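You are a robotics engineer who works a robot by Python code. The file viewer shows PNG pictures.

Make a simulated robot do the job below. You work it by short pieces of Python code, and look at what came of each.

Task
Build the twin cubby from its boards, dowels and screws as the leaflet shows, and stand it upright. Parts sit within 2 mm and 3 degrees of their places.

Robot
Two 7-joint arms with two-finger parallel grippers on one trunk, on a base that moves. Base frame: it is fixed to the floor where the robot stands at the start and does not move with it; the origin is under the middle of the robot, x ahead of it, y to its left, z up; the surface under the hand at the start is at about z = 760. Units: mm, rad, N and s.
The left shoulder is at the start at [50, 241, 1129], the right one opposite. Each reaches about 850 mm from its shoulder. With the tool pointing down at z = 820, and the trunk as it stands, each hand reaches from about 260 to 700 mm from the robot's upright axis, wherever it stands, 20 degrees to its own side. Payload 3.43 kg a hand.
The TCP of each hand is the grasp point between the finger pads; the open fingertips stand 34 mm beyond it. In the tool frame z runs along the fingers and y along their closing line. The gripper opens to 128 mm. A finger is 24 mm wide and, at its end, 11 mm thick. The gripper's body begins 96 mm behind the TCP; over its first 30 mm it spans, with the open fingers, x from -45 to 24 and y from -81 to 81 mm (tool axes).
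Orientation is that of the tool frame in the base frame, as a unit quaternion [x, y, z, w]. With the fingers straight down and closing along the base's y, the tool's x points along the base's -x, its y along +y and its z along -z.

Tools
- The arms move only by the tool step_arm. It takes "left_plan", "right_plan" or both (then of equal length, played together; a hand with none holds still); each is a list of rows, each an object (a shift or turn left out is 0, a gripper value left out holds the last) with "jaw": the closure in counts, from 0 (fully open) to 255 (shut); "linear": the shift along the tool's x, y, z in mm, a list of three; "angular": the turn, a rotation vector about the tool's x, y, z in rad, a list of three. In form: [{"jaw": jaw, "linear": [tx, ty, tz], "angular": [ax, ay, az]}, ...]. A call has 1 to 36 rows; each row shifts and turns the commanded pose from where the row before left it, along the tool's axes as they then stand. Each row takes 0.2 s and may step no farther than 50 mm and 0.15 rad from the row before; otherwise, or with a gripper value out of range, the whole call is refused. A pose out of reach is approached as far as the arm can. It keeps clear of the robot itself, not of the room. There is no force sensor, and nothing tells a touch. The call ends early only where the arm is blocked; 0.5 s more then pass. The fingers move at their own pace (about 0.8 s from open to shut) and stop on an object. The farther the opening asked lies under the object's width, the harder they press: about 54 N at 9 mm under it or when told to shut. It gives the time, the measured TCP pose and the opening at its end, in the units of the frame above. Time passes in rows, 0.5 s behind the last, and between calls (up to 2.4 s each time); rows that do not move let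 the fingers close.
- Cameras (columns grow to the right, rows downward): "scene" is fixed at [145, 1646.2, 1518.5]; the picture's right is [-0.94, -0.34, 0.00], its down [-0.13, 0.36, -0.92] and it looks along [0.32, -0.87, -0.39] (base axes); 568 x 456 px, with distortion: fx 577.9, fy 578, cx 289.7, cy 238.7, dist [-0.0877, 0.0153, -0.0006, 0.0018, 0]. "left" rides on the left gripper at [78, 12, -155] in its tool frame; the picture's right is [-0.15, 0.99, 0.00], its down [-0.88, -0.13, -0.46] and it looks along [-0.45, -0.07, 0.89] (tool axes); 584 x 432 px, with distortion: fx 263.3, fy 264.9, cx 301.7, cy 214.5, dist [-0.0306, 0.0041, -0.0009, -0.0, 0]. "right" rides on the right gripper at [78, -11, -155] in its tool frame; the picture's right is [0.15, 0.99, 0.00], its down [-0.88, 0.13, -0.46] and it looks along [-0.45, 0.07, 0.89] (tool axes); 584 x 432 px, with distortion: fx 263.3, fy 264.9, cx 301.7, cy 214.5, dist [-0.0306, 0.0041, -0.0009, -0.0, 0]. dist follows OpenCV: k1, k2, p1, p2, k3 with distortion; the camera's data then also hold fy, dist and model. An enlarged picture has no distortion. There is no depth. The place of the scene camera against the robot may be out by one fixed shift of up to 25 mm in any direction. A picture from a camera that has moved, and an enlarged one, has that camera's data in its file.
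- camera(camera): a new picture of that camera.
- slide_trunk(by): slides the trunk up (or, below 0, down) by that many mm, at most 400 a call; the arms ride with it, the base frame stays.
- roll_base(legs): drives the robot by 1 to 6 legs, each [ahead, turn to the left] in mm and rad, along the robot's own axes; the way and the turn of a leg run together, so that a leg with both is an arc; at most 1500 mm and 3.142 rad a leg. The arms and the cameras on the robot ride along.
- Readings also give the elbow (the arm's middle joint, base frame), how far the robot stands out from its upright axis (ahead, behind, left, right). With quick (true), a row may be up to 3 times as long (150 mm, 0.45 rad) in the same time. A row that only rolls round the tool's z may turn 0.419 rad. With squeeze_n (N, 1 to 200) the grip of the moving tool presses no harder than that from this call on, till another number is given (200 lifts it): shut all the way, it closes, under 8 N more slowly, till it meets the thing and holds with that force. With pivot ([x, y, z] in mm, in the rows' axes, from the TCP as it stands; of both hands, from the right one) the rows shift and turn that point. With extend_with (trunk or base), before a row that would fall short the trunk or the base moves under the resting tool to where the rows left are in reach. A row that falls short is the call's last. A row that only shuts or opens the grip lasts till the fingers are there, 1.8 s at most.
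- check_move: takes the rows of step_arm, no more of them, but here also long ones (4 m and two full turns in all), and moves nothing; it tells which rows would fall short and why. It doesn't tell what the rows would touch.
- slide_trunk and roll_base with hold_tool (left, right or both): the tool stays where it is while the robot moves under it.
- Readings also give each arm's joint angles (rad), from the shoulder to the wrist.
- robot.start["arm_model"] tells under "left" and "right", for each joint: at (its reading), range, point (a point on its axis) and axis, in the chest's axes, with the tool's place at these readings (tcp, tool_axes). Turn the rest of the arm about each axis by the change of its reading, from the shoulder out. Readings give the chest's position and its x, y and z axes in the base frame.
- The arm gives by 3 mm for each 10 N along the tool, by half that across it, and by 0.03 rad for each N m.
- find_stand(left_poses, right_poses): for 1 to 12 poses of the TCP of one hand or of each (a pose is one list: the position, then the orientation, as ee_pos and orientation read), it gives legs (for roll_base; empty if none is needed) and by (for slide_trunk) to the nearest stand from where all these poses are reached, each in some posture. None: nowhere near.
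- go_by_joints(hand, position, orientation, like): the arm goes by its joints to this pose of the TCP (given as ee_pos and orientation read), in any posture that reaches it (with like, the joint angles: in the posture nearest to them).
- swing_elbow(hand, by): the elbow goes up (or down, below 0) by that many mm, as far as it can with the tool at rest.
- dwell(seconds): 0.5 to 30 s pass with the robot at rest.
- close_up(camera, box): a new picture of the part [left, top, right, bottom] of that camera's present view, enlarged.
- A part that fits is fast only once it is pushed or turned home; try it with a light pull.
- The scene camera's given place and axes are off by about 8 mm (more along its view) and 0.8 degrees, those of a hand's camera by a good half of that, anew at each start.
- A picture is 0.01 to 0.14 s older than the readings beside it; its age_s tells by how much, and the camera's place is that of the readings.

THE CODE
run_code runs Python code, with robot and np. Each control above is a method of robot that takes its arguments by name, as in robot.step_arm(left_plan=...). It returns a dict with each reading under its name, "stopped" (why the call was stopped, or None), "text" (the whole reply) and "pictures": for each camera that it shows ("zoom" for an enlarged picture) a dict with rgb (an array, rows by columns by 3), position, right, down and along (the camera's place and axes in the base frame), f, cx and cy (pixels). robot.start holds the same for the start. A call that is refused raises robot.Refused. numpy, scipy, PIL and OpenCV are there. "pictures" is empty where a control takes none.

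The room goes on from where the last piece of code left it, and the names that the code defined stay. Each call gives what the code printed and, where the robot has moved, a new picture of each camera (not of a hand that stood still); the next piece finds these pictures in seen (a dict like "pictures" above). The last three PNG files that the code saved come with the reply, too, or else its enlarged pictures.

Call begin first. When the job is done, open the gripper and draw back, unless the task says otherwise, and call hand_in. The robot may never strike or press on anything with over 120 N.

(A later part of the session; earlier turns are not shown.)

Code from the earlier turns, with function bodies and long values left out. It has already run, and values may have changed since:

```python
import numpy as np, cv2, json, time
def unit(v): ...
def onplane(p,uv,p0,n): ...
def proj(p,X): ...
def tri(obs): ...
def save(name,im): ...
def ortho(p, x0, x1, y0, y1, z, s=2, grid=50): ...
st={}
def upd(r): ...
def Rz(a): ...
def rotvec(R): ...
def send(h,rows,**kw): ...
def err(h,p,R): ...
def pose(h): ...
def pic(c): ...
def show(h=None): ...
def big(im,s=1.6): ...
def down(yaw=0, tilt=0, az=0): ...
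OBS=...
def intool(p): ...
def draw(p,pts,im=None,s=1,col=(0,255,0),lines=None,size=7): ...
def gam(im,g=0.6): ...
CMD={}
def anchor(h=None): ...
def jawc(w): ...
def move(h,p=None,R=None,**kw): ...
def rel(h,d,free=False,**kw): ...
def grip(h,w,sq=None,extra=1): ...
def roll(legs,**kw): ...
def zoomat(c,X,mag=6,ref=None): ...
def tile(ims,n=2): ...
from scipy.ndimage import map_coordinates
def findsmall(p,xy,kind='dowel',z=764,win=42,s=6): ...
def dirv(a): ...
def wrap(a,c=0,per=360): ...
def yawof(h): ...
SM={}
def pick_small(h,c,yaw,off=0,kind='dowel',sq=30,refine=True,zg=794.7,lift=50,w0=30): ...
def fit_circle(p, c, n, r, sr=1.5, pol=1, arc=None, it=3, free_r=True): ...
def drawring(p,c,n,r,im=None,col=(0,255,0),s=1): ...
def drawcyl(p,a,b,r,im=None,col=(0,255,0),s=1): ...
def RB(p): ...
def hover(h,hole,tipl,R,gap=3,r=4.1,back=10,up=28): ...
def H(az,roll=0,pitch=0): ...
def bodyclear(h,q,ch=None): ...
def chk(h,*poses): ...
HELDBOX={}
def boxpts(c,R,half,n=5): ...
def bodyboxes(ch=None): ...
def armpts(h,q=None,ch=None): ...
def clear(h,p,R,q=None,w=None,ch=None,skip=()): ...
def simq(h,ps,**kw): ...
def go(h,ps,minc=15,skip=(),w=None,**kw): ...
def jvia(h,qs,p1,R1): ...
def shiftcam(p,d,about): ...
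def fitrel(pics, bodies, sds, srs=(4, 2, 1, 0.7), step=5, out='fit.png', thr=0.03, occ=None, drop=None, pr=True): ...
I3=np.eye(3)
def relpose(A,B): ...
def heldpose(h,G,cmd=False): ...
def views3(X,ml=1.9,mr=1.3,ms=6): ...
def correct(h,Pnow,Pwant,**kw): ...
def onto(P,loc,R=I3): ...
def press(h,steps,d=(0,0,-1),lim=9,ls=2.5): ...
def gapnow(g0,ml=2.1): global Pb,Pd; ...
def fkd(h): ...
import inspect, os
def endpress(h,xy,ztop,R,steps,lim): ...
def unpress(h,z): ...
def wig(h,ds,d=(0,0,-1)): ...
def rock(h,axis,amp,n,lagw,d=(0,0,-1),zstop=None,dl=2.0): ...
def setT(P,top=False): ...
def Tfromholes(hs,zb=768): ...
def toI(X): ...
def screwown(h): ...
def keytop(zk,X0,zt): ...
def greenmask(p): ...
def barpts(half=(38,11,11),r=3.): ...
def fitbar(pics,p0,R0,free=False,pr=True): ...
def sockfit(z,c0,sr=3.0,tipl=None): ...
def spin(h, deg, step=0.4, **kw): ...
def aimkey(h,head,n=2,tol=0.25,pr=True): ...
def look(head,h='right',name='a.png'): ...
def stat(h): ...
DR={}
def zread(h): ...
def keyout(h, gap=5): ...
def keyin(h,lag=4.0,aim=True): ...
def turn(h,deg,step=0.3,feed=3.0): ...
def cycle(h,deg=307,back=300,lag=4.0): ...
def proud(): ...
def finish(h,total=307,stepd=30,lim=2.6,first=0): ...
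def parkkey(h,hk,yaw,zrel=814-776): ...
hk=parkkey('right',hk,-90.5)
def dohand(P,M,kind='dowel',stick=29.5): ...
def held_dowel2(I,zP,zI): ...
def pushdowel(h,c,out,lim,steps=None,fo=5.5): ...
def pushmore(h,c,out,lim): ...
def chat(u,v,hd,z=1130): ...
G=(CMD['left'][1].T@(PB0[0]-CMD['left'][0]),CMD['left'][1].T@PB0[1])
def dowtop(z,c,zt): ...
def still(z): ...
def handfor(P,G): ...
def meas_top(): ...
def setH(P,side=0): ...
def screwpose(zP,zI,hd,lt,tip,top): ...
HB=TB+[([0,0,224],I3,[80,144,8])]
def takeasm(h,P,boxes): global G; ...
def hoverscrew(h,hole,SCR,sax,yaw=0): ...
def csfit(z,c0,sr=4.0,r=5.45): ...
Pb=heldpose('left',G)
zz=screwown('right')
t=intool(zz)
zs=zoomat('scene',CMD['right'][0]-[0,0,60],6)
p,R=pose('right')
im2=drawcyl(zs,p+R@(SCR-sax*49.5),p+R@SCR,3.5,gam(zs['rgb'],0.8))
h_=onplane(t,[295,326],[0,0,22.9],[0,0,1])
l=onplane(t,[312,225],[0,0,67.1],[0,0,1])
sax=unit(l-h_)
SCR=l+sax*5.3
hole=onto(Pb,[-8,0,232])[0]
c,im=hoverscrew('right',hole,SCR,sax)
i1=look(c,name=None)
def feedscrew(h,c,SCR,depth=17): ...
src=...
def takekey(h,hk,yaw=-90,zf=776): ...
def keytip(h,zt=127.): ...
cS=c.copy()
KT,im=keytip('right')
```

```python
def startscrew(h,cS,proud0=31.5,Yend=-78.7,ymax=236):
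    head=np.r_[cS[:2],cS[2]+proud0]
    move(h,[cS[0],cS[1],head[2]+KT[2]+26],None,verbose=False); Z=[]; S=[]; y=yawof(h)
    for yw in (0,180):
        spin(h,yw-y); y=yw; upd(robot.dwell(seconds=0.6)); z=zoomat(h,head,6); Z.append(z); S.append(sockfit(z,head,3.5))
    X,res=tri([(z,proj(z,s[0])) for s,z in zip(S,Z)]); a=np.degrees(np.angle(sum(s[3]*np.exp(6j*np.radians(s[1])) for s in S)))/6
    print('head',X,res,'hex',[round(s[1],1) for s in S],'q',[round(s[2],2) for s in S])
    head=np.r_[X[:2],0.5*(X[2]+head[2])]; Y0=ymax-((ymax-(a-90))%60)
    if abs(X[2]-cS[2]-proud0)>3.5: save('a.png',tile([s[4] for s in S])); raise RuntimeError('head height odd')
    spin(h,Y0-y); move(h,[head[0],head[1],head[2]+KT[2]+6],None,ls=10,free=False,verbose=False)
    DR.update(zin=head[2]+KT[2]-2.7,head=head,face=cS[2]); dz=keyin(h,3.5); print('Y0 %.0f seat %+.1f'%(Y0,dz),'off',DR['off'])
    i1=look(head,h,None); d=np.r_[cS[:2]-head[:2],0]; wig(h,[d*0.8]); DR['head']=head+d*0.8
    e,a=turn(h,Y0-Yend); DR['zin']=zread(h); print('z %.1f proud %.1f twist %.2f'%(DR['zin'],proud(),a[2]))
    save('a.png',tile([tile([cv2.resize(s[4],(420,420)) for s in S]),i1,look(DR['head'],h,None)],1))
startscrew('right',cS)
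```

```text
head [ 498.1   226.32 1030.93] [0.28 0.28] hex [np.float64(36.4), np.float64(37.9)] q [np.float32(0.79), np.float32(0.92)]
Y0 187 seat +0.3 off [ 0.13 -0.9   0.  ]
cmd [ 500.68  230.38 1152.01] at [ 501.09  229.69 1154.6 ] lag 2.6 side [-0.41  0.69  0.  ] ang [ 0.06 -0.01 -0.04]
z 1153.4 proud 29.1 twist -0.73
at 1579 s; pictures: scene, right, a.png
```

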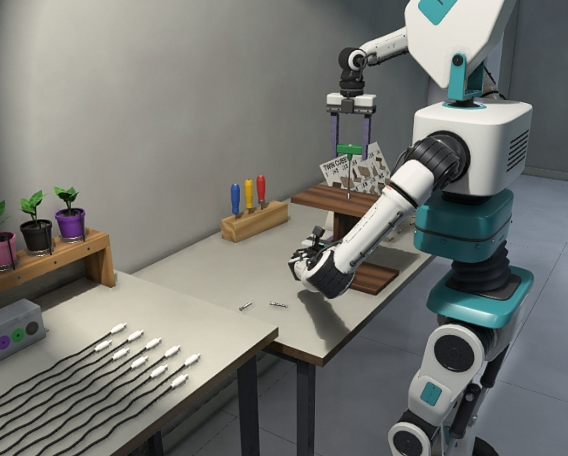

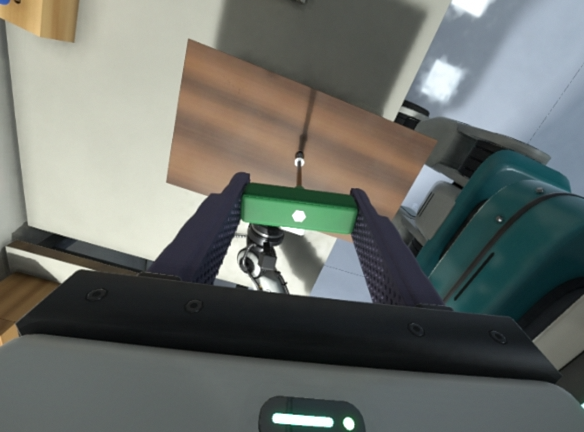

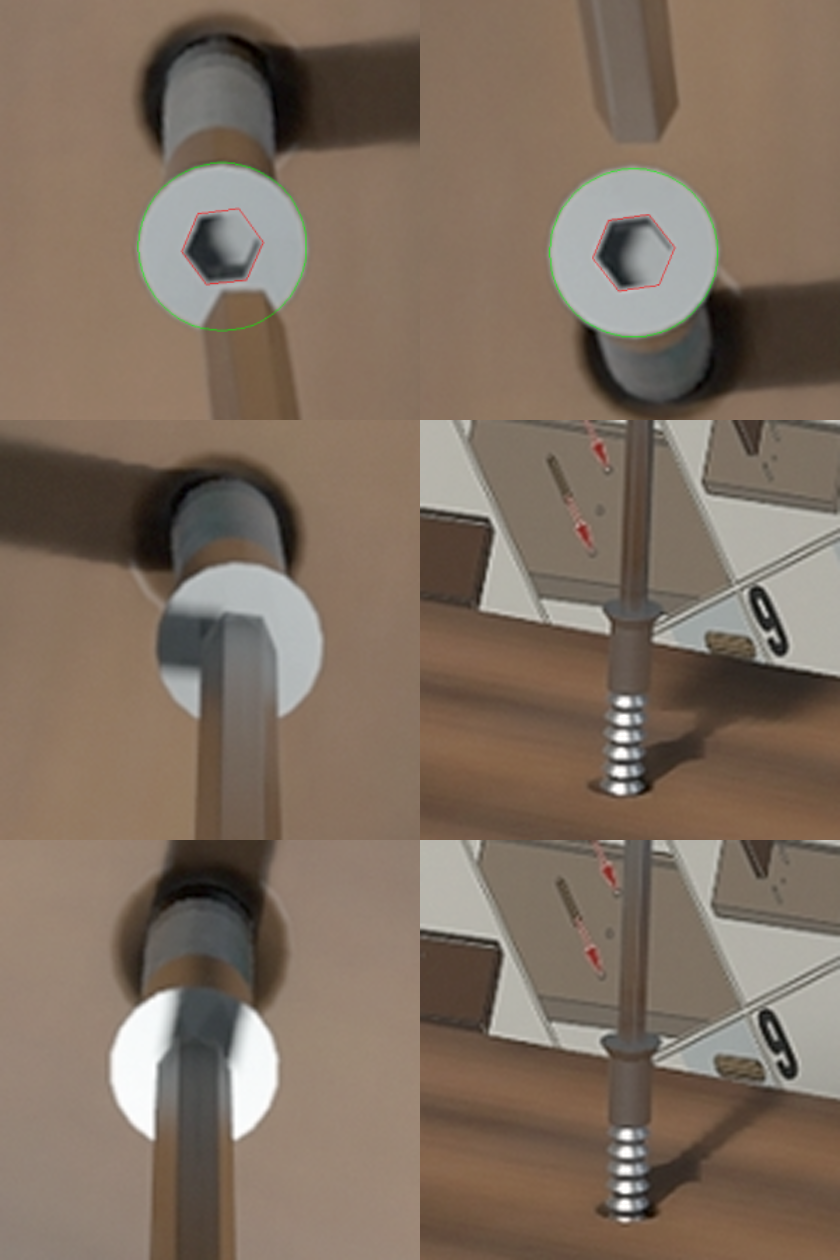

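```python
def aimkey(h,head,n=2,tol=0.5,pr=True):
    for k in range(n+1):
        upd(robot.dwell(seconds=0.5)); z=zoomat(h,head,6); c,a,q,qa,im=sockfit(z,head,2.5); p,R=z['tool']
        tip=p+R@KT; d=c-tip; d[2]=0
        if pr: print('sock',c,'q %.2f'%q,'off',d[:2],'gap %.1f'%(tip[2]-head[2]))
        if np.linalg.norm(d)<0.5 or k==n: return c,d,z
        rel(h,0.7*d+[0,0,3],ls=10,verbose=False); rel(h,[0,0,-3],ls=10,verbose=False)
def spin(h,deg,step=0.4,**kw):
    n=max(1,int(np.ceil(abs(np.radians(deg))/step))); r=send(h,[{'angular':[0,0,-np.radians(deg)/n]}]*n,**kw)
    if r.get('stopped') or 'short' in r['text']: print(r['text'][:300]); anchor(h); raise RuntimeError('spin stopped')
    CMD[h]=(CMD[h][0],CMD[h][1]@Rz(-deg))
def drive(h,upto=3.6):
    miss=0
    while proud()>upto:
        z0=DR['zin']; cycle(h); miss=miss+1 if DR['zin']>z0-1.0 else 0
        if miss>1: look(DR['head'],h); raise RuntimeError('no progress')
def tighten(h,lim=2.9):
    for k in range(5):
        keyout(h); spin(h,300); dz=keyin(h); done=0; out=[]; pr0=proud()
        while done<306:
            left=pr0-done/120.; d=min(307-done,max(15,(left-0.2)*120)); e,a=turn(h,d); done+=d; out.append('%d:%.1f'%(done,-a[2]))
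            if -a[2]>lim: break
        zn=zread(h); ex=DR['zin']-(done-7)/120; DR['zin']=0.7*ex+0.3*zn; print('seat %+.1f'%dz,' '.join(out),'z %.1f proud %.1f'%(zn,proud()))
        if -a[2]>lim: return True
    return False
drive('right'); look(DR['head']-[0,0,2])
open('/workdir/lib30.py','w').write(''.join(inspect.getsource(f)+'\n' for f in (aimkey,spin,drive,tighten,startscrew,finish)))
```

```text
off [-0.55 -0.25] seat -0.7 z 1151.4 (exp 1150.9) side [0.6  0.03] twist -0.89 j7 2.34 proud 26.9
off [-0.3  -0.24] seat -0.2 z 1148.0 (exp 1148.7) side [0.07 0.09] twist -0.73 j7 2.40 proud 24.0
off [-0.08 -0.1 ] seat -1.3 z 1145.9 (exp 1145.8) side [ 1.05 -0.21] twist -1.05 j7 2.34 proud 21.6
off [-0.46 -0.42] seat +0.0 z 1142.8 (exp 1143.4) side [0.73 0.98] twist -1.22 j7 2.38 proud 18.8
off [ 0.14 -0.25] seat +0.3 z 1141.4 (exp 1140.6) side [ 0.98 -0.41] twist -0.89 j7 2.43 proud 16.7
off [-0.03  0.1 ] seat +0.2 z 1136.8 (exp 1138.5) side [1.36 1.33] twist -1.22 j7 2.37 proud 12.5
off [-0.37  0.23] seat -0.4 z 1135.6 (exp 1134.3) side [0.37 1.66] twist -1.38 j7 2.40 proud 10.6
off [ 0.16 -0.31] seat +0.7 z 1131.9 (exp 1132.4) side [0.59 1.19] twist -1.22 j7 2.45 proud 7.9
off [0.05 0.76] seat +1.5 z 1131.2 (exp 1129.7) side [ 0.17 -0.07] twist -1.70 j7 2.48 proud 6.9
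off [-0.04  0.09] seat +0.2 z 1128.2 (exp 1128.7) side [0.22 1.01] twist -1.70 j7 2.43 proud 4.2
off [-0.41 -0.11] seat -0.2 z 1125.2 (exp 1126.0) side [0.76 0.11] twist -1.70 j7 2.47 proud 1.3
at 1732 s; pictures: scene, right, a.png
```

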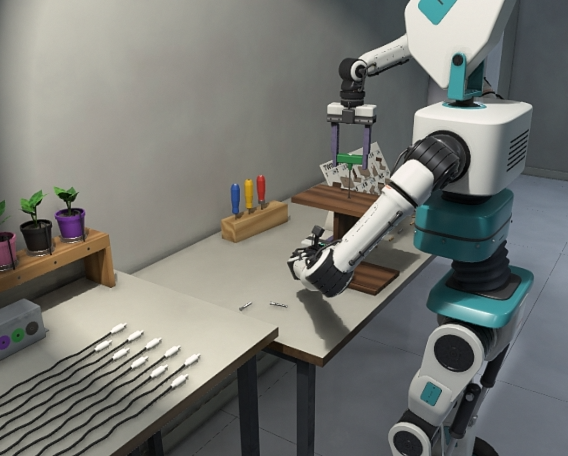

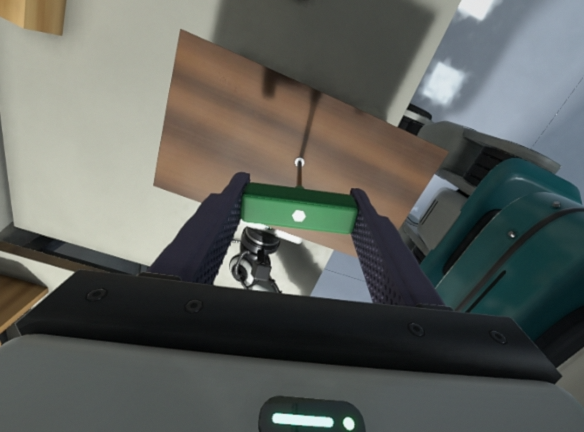

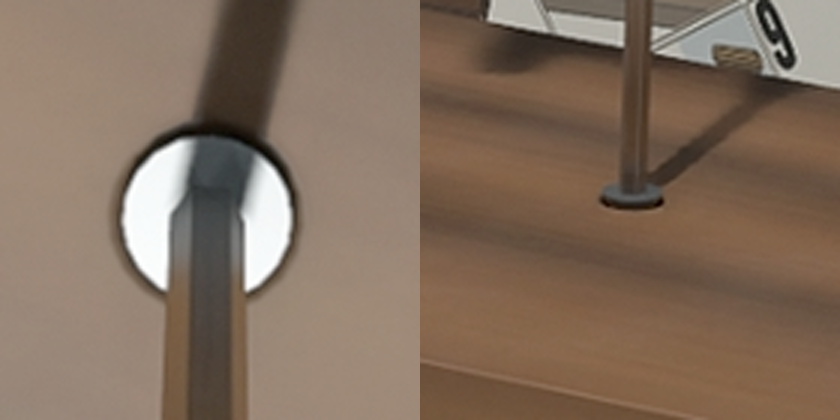

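```python
ok=tighten('right',3.1); print(ok)
spin('right',7); keyout('right',gap=22)
look(DR['head']); show('left')
```

```text
seat -0.5 129:1.9 144:1.8 159:1.8 174:1.9 189:2.0 204:2.7 219:4.4 z 1124.4 proud -0.3
True
left p [500.27 240.21 881.9 ] z [-0.003, -1.0, 0.014] y [-1.0, 0.003, 0.0] w 15.8 q [0.55, 0.55, -1.178, 1.415, -0.45, 0.799, -2.053] elb [301. 676. 990.]
at 1757 s; pictures: scene, right, a.png
```

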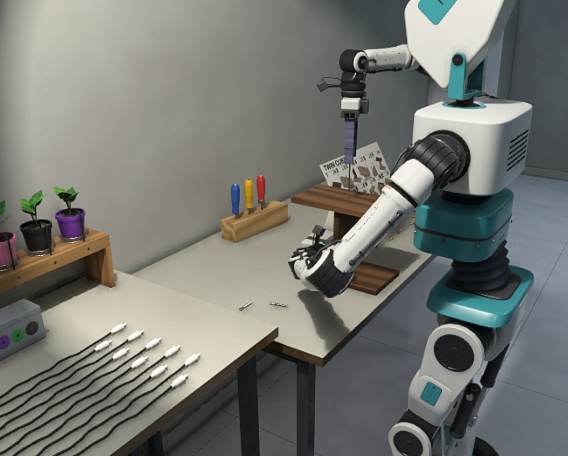

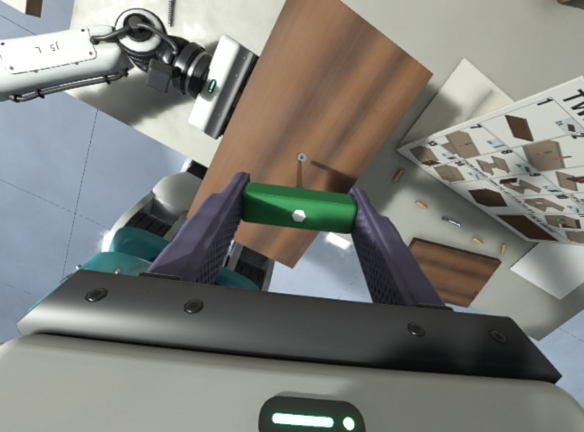

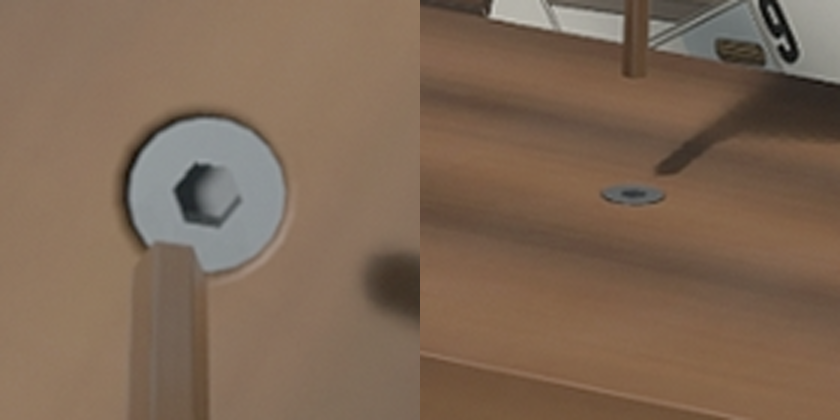

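```python
rel('right',[0,0,35],free=True,verbose=False)
go('right',[([440,10,1170],down(0))],verbose=False)
anchor('left'); takeasm('left',heldpose('left',G,cmd=True),HB); print(G)
up=np.array([490,240,968.])
go('left',[([500,240,900],H(-90)),(up,H(-90)),(up,H(-90,-45)),(up,H(-90,-90)),([480,235,914],H(-90,-90))],minc=-2,ls=25,as_=0.09)
Pi=heldpose('left',G); V=[zoomat('scene',Pi[0]+Pi[1]@[0,0,112],3.6),pic('right')]
P1,=fitrel(V,[(*Pi,HB)],[[2,2,2,1,1,1]],srs=(5,3,1.5,1)); print(P1[0],P1[1],relpose(Pi,P1))
```

```text
sim ikerr 0.0 clear 48 held-top margin 0.13 min|j6| 1.88 end q [ 2.17  1.1  -1.6   2.06 -1.09  1.88  1.02]
(array([-111.84,   -0.5 ,    5.35]), array([[-0., -0.,  1.],
       [ 0.,  1.,  0.],
       [-1.,  0., -0.]]))
sim ikerr 0.0 clear 9 held-table margin 0.78 min|j6| 0.59 end q [ 0.6   0.64 -1.26  1.61 -0.41  0.66 -0.45]
left at [479.48 234.7  911.7 ] err [0.52 0.3  2.3 ] [-1.42  0.23  0.08] w 15.8 t 1765.1
fitrel n [344, 351] inl 0.87 cams [[5.7, 1.3, -0.7], [0.1, -0.0, 0.1]]
[366.35 229.7  910.25] [[ 0.02 -0.    1.  ]
 [ 1.   -0.03 -0.02]
 [ 0.03  1.    0.  ]] (array([ 0.15, -0.36, -1.29]), array([ 0.08, -0.98,  0.07]))
at 1765 s; pictures: scene, right, left, fit.png
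```

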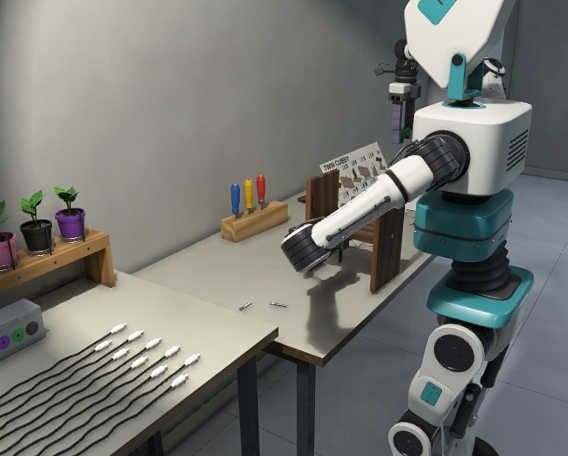

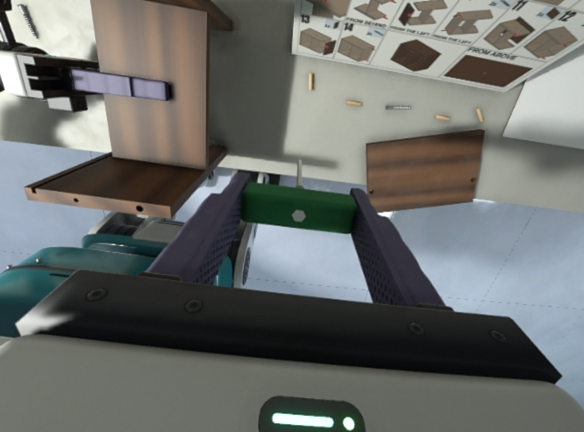

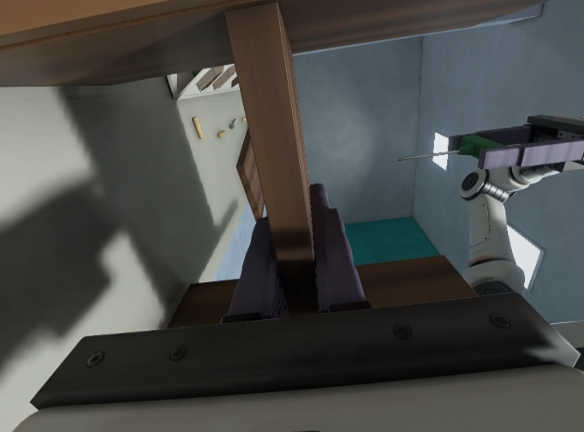

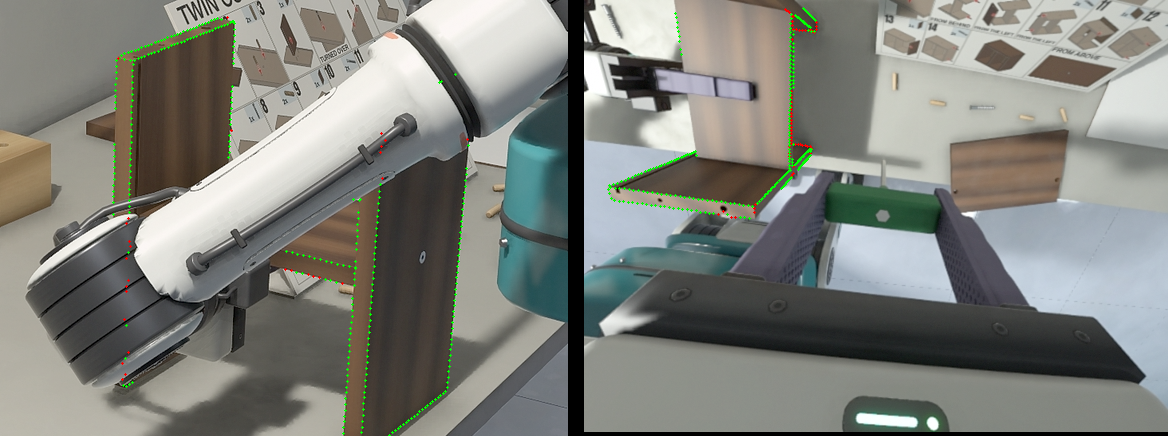

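```python
upd(robot.dwell(seconds=1)); show('left'); print(err('left',*CMD['left']))
move('left',[480,235,903],None,ls=4,free=False); show('left')
Pi=heldpose('left',G); V=[zoomat('scene',Pi[0]+Pi[1]@[0,0,112],3.6),pic('right')]
P1,=fitrel(V,[(*Pi,HB)],[[2,2,2,1,1,1]],srs=(5,3,1.5,1),out=None); print(P1[0],P1[1].round(3).tolist(),relpose(Pi,P1))
```

```text
left p [479.9  234.71 911.7 ] z [-0.001, -1.0, -0.017] y [0.001, -0.017, 1.0] w 15.8 q [0.836, 0.665, -1.583, 1.613, 0.002, 0.606, -0.745] elb [ 343.  704. 1046.]
(array([-0.25,  0.09,  0.72]), array([-0.  , -0.2 ,  0.01]))
left at [480.7  235.22 904.7 ] err [-0.7  -0.22 -1.7 ] [ 0.56 -0.13  0.02] w 15.8 t 1766.9
left p [480.7  235.22 904.7 ] z [-0.001, -1.0, -0.007] y [-0.001, -0.007, 1.0] w 15.8 q [0.815, 0.651, -1.574, 1.578, 0.003, 0.634, -0.761] elb [ 340.  702. 1043.]
fitrel n [346, 373] inl 0.87 cams [[4.6, 2.6, -1.6], [0.1, -0.2, -0.0]]
[367.93 231.41 904.47] [[0.018, -0.0, 1.0], [1.0, -0.011, -0.018], [0.011, 1.0, 0.0]] (array([ 1.38,  0.36, -0.92]), array([ 0.07, -0.98,  0.13]))
at 1767 s; pictures: scene, left, 2256_zoom.png
```

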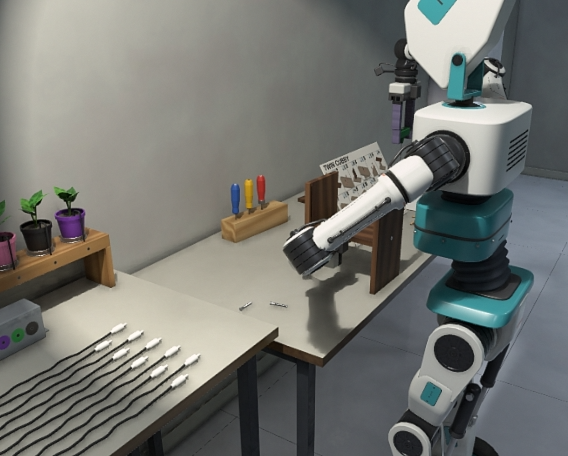

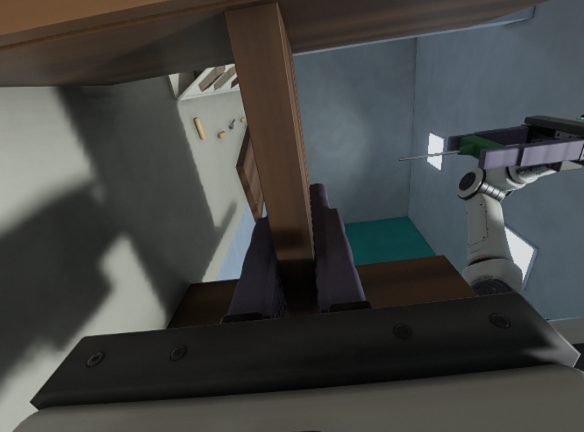

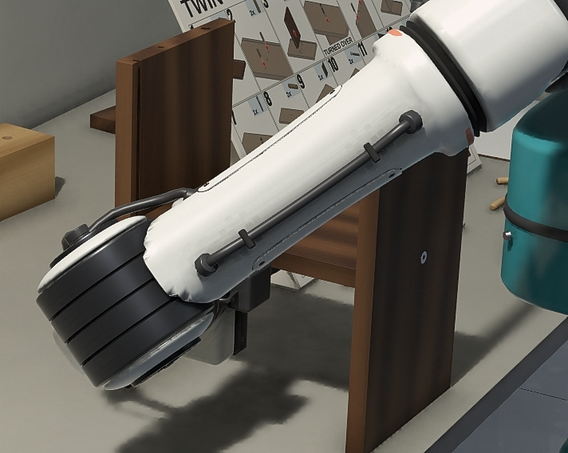

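```python
grip('left',50,extra=2); HELDBOX['left']=[]; anchor('left')
RSIDE=np.array([[0,0,1.],[1,0,0],[0,1,0]])
Pb=(np.array([368,231.4,904.]),Rz(-1)@RSIDE); setH(Pb)
p=CMD['left'][0]; go('left',[(p+[0,130,0],H(-90,-90))],skip=('div',),minc=8,ls=25,verbose=False)
go('left',[([500,480,930],H(-90,0,-20))],verbose=False)
go('right',[([420,60,1215],down(0)),([560,200,1215],down(0))],verbose=False)
EH={}
for nm,zl in (('top',224),('bot',0)):
    X=onto(Pb,[-10,144,zl])[0]; go('right',[(X+[-45,-10,167],down(0))],verbose=False); upd(robot.dwell(seconds=0.8))
    z=zoomat('right',X,1.7); im=ortho(z,X[0]-25,X[0]+25,X[1]-85,X[1]+100,1048,6,25); EH[nm]=(z,im,X)
save('a.png',tile([gam(EH[k][1],0.7) for k in EH],1)); show('right')
```

```text
left grip 49.9
sim ikerr 0.0 clear 61 table margin 0.95 min|j6| 0.93 end q [ 0.7   0.92 -1.42  1.56 -0.1   0.93 -0.69]
sim ikerr 0.0 clear -11 table2 margin 0.42 min|j6| 1.58 end q [ 0.33  0.76 -0.75  1.13 -0.26  1.58 -2.1 ]
0 [500. 480. 930.] ikerr 0.0 clear -11 table2 q [ 0.33  0.76 -0.75  1.13 -0.26  1.58 -2.1 ] elb [ 243.  733. 1003.]
Traceback (most recent call last):
  File "code198", line 5, in <module>
    go('left',[([500,480,930],H(-90,0,-20))],verbose=False)
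    ~~^^^^^^^^^^^^^^^^^^^^^^^^^^^^^^^^^^^^^^^^^^^^^^^^^^^^^
RuntimeError: unsafe path
at 1770 s; pictures: scene, left
```

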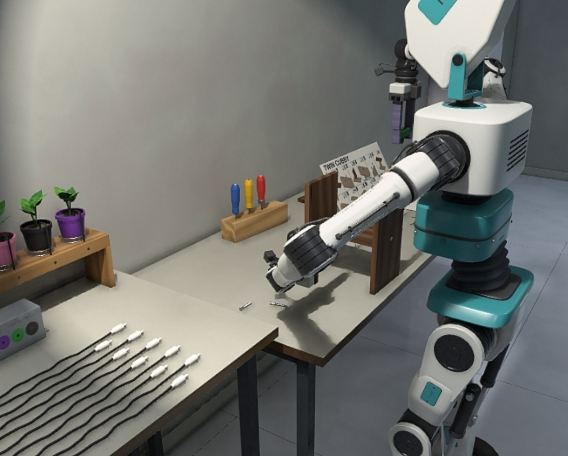

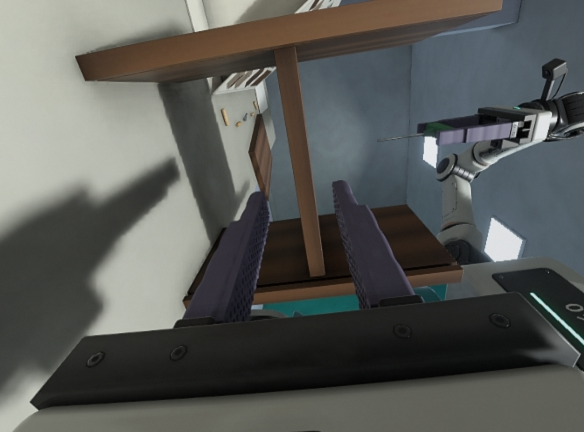

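```python
go('left',[([490,440,920],H(-90,-45,10)),([490,470,930],H(-90,0,40))],verbose=False)
go('right',[([420,60,1215],down(0)),([540,200,1215],down(0))],verbose=False)
EH={}
for nm,zl in (('top',224),('bot',0)):
    X=onto(Pb,[-10,144,zl])[0]; go('right',[(X+[-35,-10,167],down(0))],verbose=False); upd(robot.dwell(seconds=0.8))
    z=zoomat('right',X,1.7); im=ortho(z,X[0]-25,X[0]+25,X[1]-85,X[1]+100,1048,6,25); EH[nm]=(z,im,X)
save('a.png',tile([gam(EH[k][1],0.7) for k in EH],1)); show('right')
```

```text
sim ikerr 0.0 clear 51 div margin 0.60 min|j6| 0.96 end q [ 0.8   1.23 -1.11  1.91 -1.05  0.96 -1.26]
sim ikerr 0.0 clear 55 held-top margin 0.14 min|j6| 1.77 end q [ 2.16  0.38 -1.65  1.46 -1.04  1.77  1.1 ]
sim ikerr 0.0 clear 44 held-top margin 0.29 min|j6| 1.72 end q [ 2.21  0.33 -1.75  1.37 -0.99  1.72  1.03]
sim ikerr 0.0 clear 37 held-bottom margin 0.39 min|j6| 1.62 end q [ 2.36  0.51 -1.46  2.1  -0.72  1.62  1.65]
right hand would fall short: row 1 (row 1: the arm would meet the robot's body; short by 5.0 mm and 0.0 rad; no clear posture reaches the last pose from here; it does with the base -100.0 mm ahead and 0.0 to the left; it does with the tool turned by [0.262, -0.07, 0.0] rad about the base axes; with extend_with the robot looks for a place from which the rows are in reach)
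Traceback (most recent call last):
  File "code199", line 5, in <module>
    X=onto(Pb,[-10,144,zl])[0]; go('right',[(X+[-35,-10,167],down(0))],verbose=False); upd(robot.dwell(seconds=0.8))
                                ~~^^^^^^^^^^^^^^^^^^^^^^^^^^^^^^^^^^^^^^^^^^^^^^^^^^^
RuntimeError: out of reach
at 1777 s; pictures: scene, right, left, 2271_zoom.png
```

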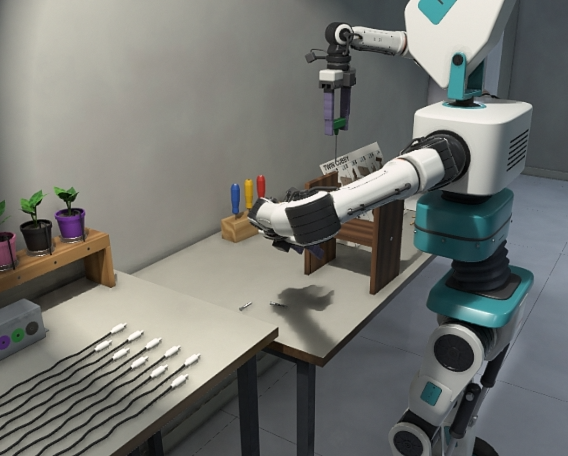

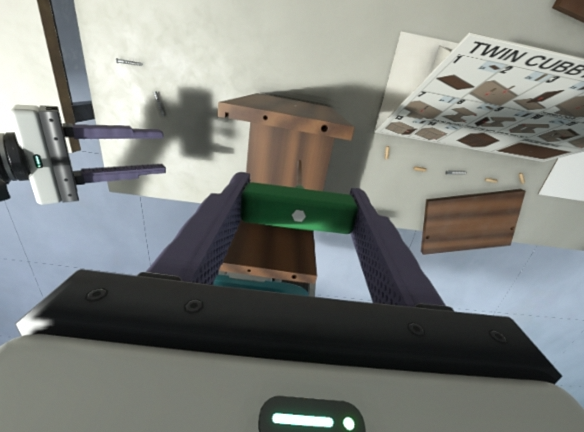

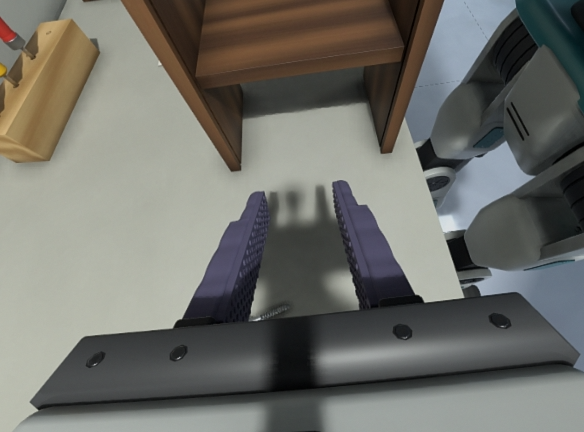

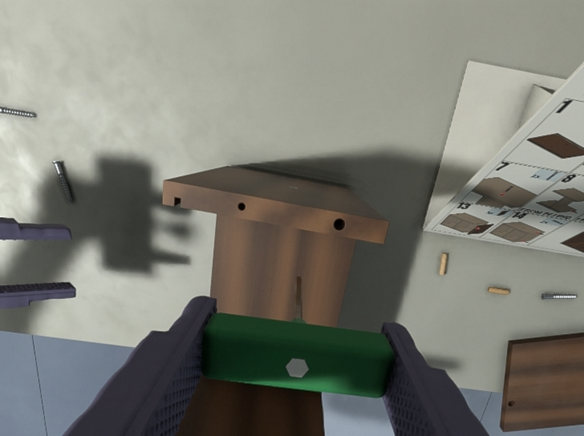

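```python
z,_,X=EH['top']
pT,r,q=fit_circle(z,onto(Pb,[25,144,224])[0],[0,0,1],2.5,4); print(pT,r,q,Pb[1].T@(pT-Pb[0]))
dT,r,q=fit_circle(z,onto(Pb,[-45,144,224])[0],[0,0,1],4.1,5); print(dT,r,q,Pb[1].T@(dT-Pb[0]))
move('right',pT-down(0)@KT+[-6,0,14],down(0),ls=15,verbose=False); upd(robot.dwell(seconds=0.6))
z=zoomat('right',pT,6); c,r,q=fit_circle(z,pT,[0,0,1],2.5,2.5); p,Rt=z['tool']; print(c,r,q)
d=c-(p+Rt@KT); d[2]=0; rel('right',d+[0,0,-11],ls=6,verbose=False); i1=look(c,name=None)
o=press('right',[4,3,3,3,5,5,5,5,5,5],lim=2.2); print('depth',1048-(pose('right')[0][2]-KT[2]))
save('a.png',tile([i1,look(c,name=None)],1))
```

```text
[ 591.92  253.82 1048.  ] 2.4114725572632447 1.0 [ 26.33 144.   223.49]
[ 590.19  183.76 1048.  ] 3.867391853278639 1.0 [-43.75 144.   222.99]
[ 591.44  252.97 1048.  ] 2.660853756738799 1.0
at 1175.0 lag 0.9 side [0.73 0.48 0.  ] ang [-0.1   0.1  -0.04] w 74.9
at 1171.3 lag 0.2 side [0.02 0.82 0.  ] ang [-0.1   0.1  -0.04] w 74.9
at 1167.8 lag -0.3 side [-0.27  0.74  0.  ] ang [-0.21  0.09 -0.04] w 74.9
at 1165.0 lag -0.1 side [-0.99 -0.06  0.  ] ang [-0.19 -0.02 -0.04] w 74.9
at 1161.0 lag 0.9 side [0.94 0.85 0.  ] ang [-0.08 -0.01 -0.04] w 74.9
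at 1154.6 lag -0.5 side [ 0.17 -0.18  0.  ] ang [-0.08 -0.01 -0.04] w 74.9
at 1150.1 lag -0.0 side [-0.1  1.3  0. ] ang [-0.21  0.09 -0.04] w 74.9
at 1144.7 lag -0.4 side [-0.97  0.26  0.  ] ang [-0.08 -0.01 -0.04] w 74.9
at 1140.2 lag 0.1 side [1.5  1.09 0.  ] ang [-0.1   0.1  -0.04] w 74.9
at 1136.9 lag 1.8 side [0.43 1.23 0.  ] ang [-0.21  0.09 -0.04] w 74.9
depth 38.09999999999991
at 1787 s; pictures: scene, right, a.png
```

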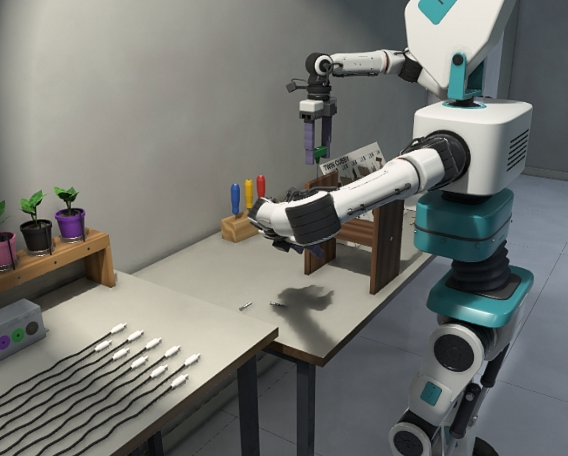

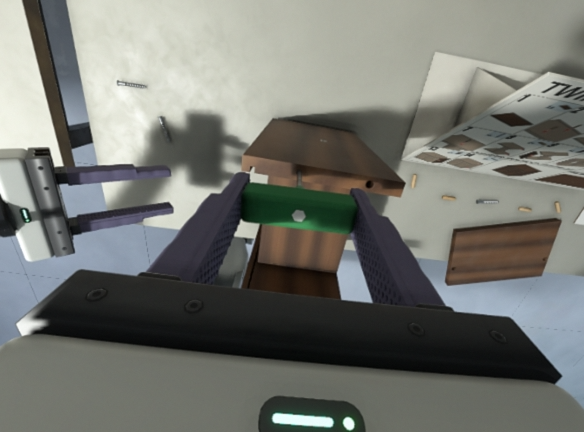

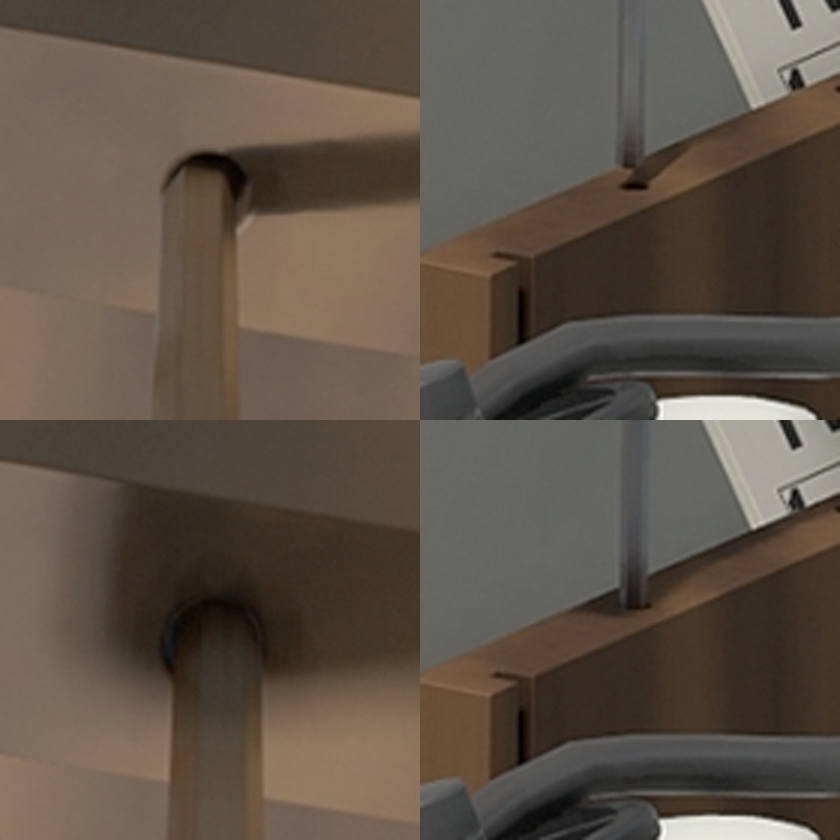

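```python
rel('right',[0,0,45],ls=8,verbose=False); rel('right',[0,0,35],free=True,verbose=False)
go('right',[([460,50,1215],down(0)),([410,-50,1180],down(-60)),([340,-150,1030],down(-90)),([324,-169,950],down(-90))],verbose=False)
hk=parkkey('right',hk,-90.5); HELDBOX['right']=[]; OBS['key']=([324,-169,750],I3,[40,14,68])
go('right',[([380,-120,950],down(-90))],verbose=False,jaw=jawc(50))
go('left',[([490,520,1050],down(-80,30,-90)),([470,520,1120],down(-45))],verbose=False)
roll([[-60,0]]); roll([[0,-15]]); show()
```

```text
sim ikerr 0.0 clear 39 held-top margin 0.03 min|j6| 1.34 end q [ 1.25  2.   -1.47  2.32 -1.61  1.34  1.9 ]
hole [ 322.86 -170.31  776.  ] r 5.44 q 0.92
at 897.7 lag -0.1 side [-1.11 -0.25  0.  ] ang [-0.02  0.17  0.08] w 74.9
at 889.5 lag -0.3 side [-0.55 -1.24  0.  ] ang [-0.02  0.17  0.08] w 74.9
at 881.4 lag -0.4 side [-0.92 -0.2   0.  ] ang [-0.02  0.17  0.08] w 74.9
at 814.2 lag 0.2 side [-0.43 -1.73  0.  ] ang [ 0.07  0.1  -0.01] w 74.9
right grip 104.7
sim ikerr 0.0 clear 53 key margin 0.22 min|j6| 1.45 end q [ 1.4   1.73 -1.55  2.29 -1.65  1.45  2.13]
sim ikerr 0.0 clear 155 top margin 0.17 min|j6| 1.36 end q [ 1.83  0.98 -1.4   2.07 -1.25  1.83  0.37]
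base [ 36.92 288.77  -0.6 ] None
base [ 40.63 288.37 -15.78] None
left p [ 459.5   414.75 1119.7 ] z [0.001, 0.002, -1.0] y [-0.868, -0.496, -0.002] w 49.9 q [1.855, 0.976, -1.422, 2.056, -1.243, 1.831, 0.356] elb [ 395.  698. 1276.]
right p [ 203.97 -177.93  950.  ] z [-0.001, 0.001, -1.0] y [-0.965, 0.261, 0.002] w 50.0 q [1.669, 1.728, -1.784, 2.29, -1.658, 1.492, 2.128] elb [ -91. -250. 1209.]
base [ 40.63 288.37 -15.78] chest z 1217.9 out [439.0, 280.0, 550.0, 613.0]
at 1813 s; pictures: scene, right, left, park.png
```

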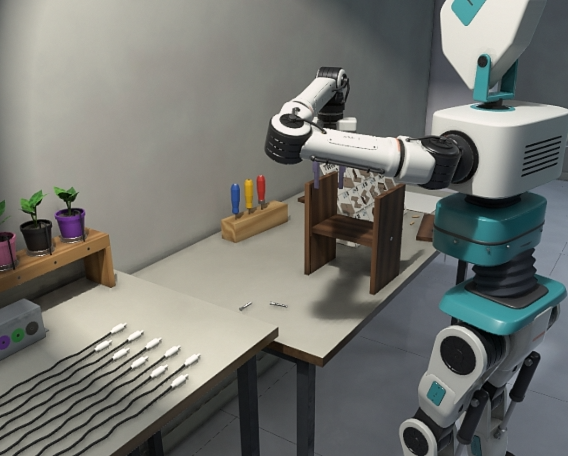

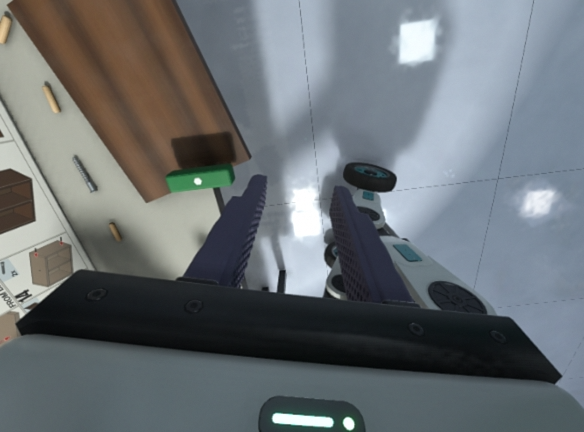

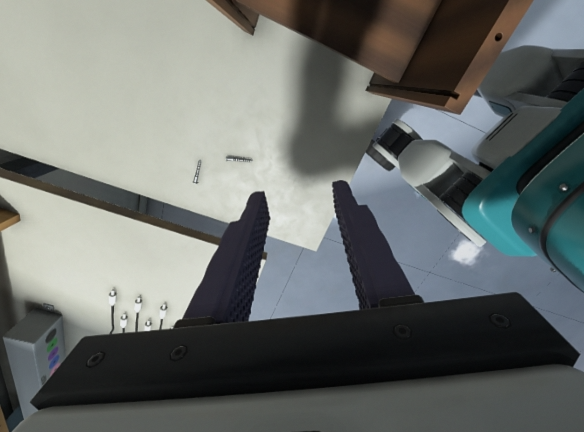

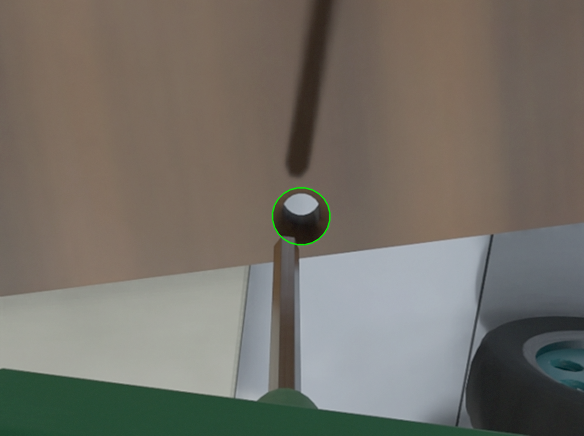

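```python
def fetch(P,name,yaw0,kind='dowel',via=()):
    c,a=SM[name]; yw=wrap(a,yaw0,180) if kind=='dowel' else wrap(a,yaw0); off=14 if kind=='dowel' else 4.5
    p=np.r_[c,0]-dirv(yw)*off
    go(P,list(via)+[(p+[0,0,870],down(yw))],jaw=jawc(50),w=50,verbose=False,squeeze_n=200)
    simq(P,[(p+[0,0,795],down(yw))],skip=('table',),w=30)
    upd(robot.dwell(seconds=0.5)); z=zoomat(P,[*c,764],3); c2,a2,im=findsmall(z,c,kind); save('find.png',cv2.resize(im,None,fx=.5,fy=.5))
    if np.linalg.norm(c2-c)>16 or abs(wrap(a2-yw,0,180))>12: raise RuntimeError('not where expected')
    pick_small(P,c2,wrap(a2,yw,180),off=off,kind=kind,sq=30 if kind=='dowel' else 40,refine=kind=='dowel'); SM.pop(name)
    if not 4.5<st[P+'_gripper_width']<8: raise RuntimeError('pick failed')
fetch('right','d1',90,via=[([330,-120,950],down(-45)),([430,-100,930],down(30))])
MH=[400,0,1165]
go('right',[([470,-80,950],down(85)),([440,-20,1150],down(75,25,75))],verbose=False)
zP,zI=dohand('right',MH)
tipl,t,im=held_dowel2('left',zP,zI); print(tipl); save('a.png',big(im,1.8))
```

```text
sim ikerr 0.0 clear 65 leaflet margin 0.46 min|j6| 1.36 end q [ 1.39  0.67 -1.64  1.31 -1.66  1.36 -1.2 ]
sim ikerr 0.0 clear 39 leaflet margin 0.82 min|j6| 1.19 end q [ 1.3   0.59 -1.75  1.17 -1.66  1.19 -1.24]
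dowel [494.76 -89.67] ang 90.1 len 31.0 wid 8.0
dowel [495.09 -89.59] ang 90.1 len 31.2 wid 8.0
right at [ 494.41 -104.    795.3 ] err [ 0.71  0.42 -0.6 ] [-0.05 -0.25  0.37] w 29.6 t 1822.1
right grip 6.2
width after lift 6.2
sim ikerr 0.0 clear 87 table margin 0.43 min|j6| 1.45 end q [ 1.79  0.9  -1.41  1.63 -1.1   1.58 -0.76]
sim ikerr 0.0 clear 106 bottom margin 0.66 min|j6| 1.35 end q [ 1.87  0.91 -1.28  1.81 -0.83  1.35  1.06]
sim ikerr 0.0 clear 106 other hand margin 0.42 min|j6| 1.21 end q [ 1.72  0.92 -1.29  1.94 -0.96  1.21 -0.5 ]
left grip 6.2
right grip 25.8
dowel by other camera x 0.60 z 54.09 tilt 0 (score 0.70); own camera x -0.30
[-0.03  0.1  54.09]
at 1839 s; pictures: scene, right, left, find.png, a.png
```

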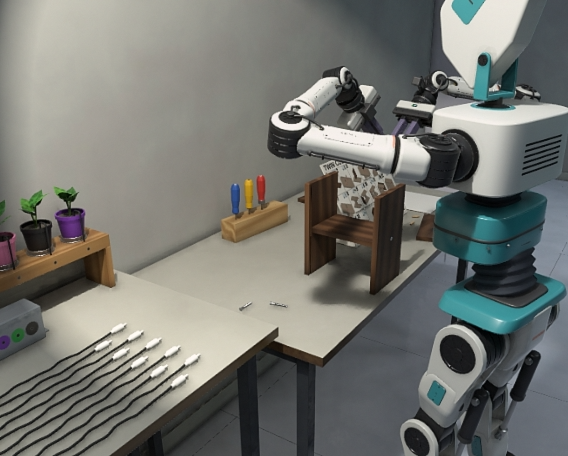

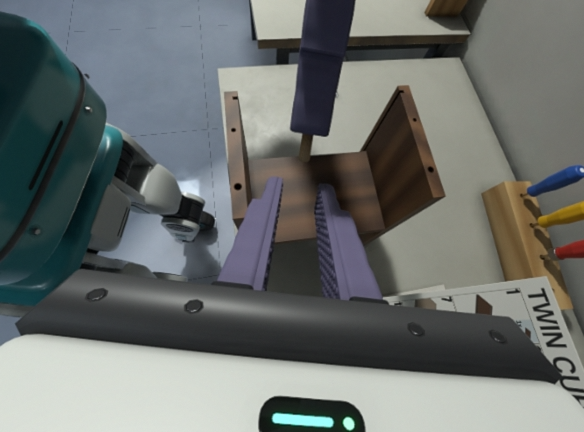

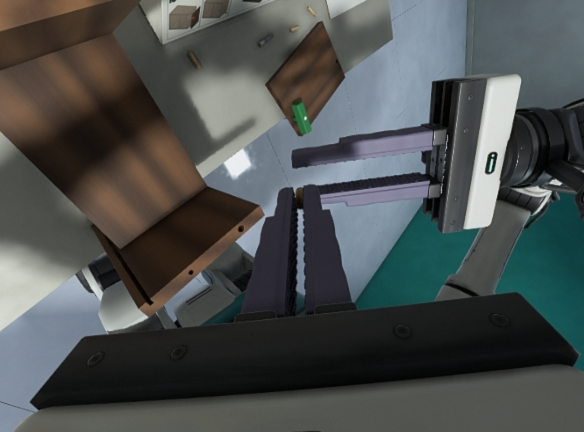

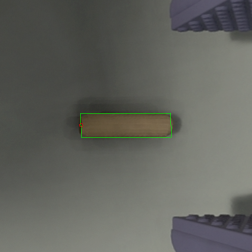

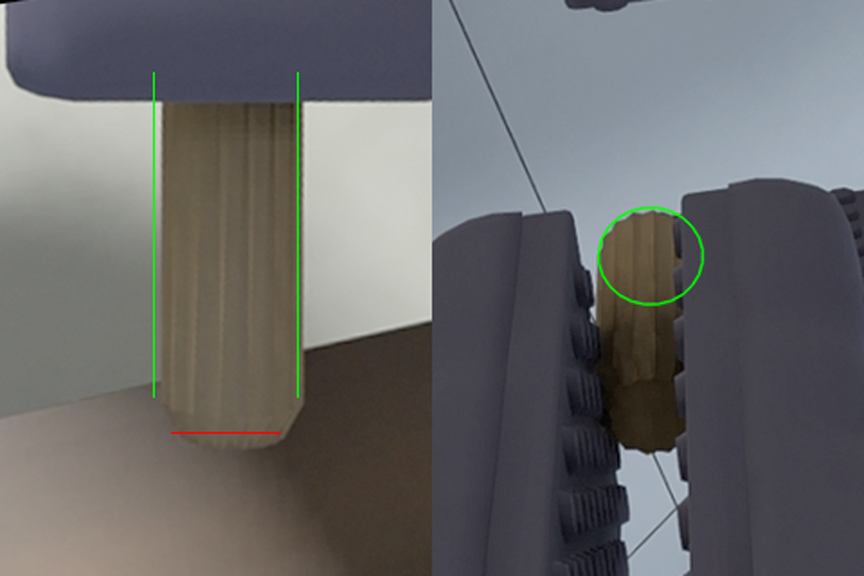

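```python
tipl=np.array([-0.25,0.0,54.0])
p,R=CMD['right']; go('right',[(p-R[:,2]*60,R),([400,-60,1120],down(60))],verbose=False)
def startdowel(h,hole,tipl,R,via=()):
    go(h,list(via)+[(hole-R@tipl-R[:,0]*10+[0,0,45],R)],verbose=False)
    c=hover(h,hole,tipl,R); i1=look(c+[0,0,3],h,None); o=press(h,[5,4,3],lim=3); d=c[2]+tipl[2]-o[-1][0]; print('depth %.1f'%d)
    save('a.png',tile([i1,look(c+[0,0,3],h,None)],1)); return c,d
def homedowel(h,c,out=10):
    grip(h,26,extra=2); rel(h,[0,0,25],ls=12,verbose=False); grip(h,0,200,1)
    pushdowel(h,c,out,18); pushmore(h,c,out,25.5); unpress(h,c[2]+out+34+14); anchor(h); rel(h,[0,0,30],free=True,verbose=False)
cT,d=startdowel('left',dT,tipl,down(0),via=[([480,220,1180],down(-10,20,-100))])
open('/workdir/lib31.py','w').write(''.join(inspect.getsource(f)+'\n' for f in (fetch,startdowel,homedowel)))
```

```text
sim ikerr 0.0 clear 24 other hand margin 0.24 min|j6| 1.24 end q [ 1.91  0.86 -1.57  1.78 -1.3   1.77 -0.38]
sim ikerr 0.0 clear 65 top margin 0.29 min|j6| 1.48 end q [ 1.95  0.11 -1.7   0.95 -1.22  1.72  1.12]
hole [ 589.47  183.33 1048.  ] r 4.20 q 1.00 tool-cmd [ 0.32 -0.61  0.18]
at 1099.7 lag -0.3 side [-0.87  0.87  0.  ] ang [-0.11 -0.01  0.06] w 6.2
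at 1098.0 lag 2.0 side [-0.94  0.34  0.  ] ang [-0.01  0.11  0.06] w 6.2
at 1096.9 lag 3.9 side [-0.48  1.38  0.  ] ang [ 0.2   0.26 -0.16] w 6.2
depth 5.1
at 1849 s; pictures: scene, right, left, a.png
```

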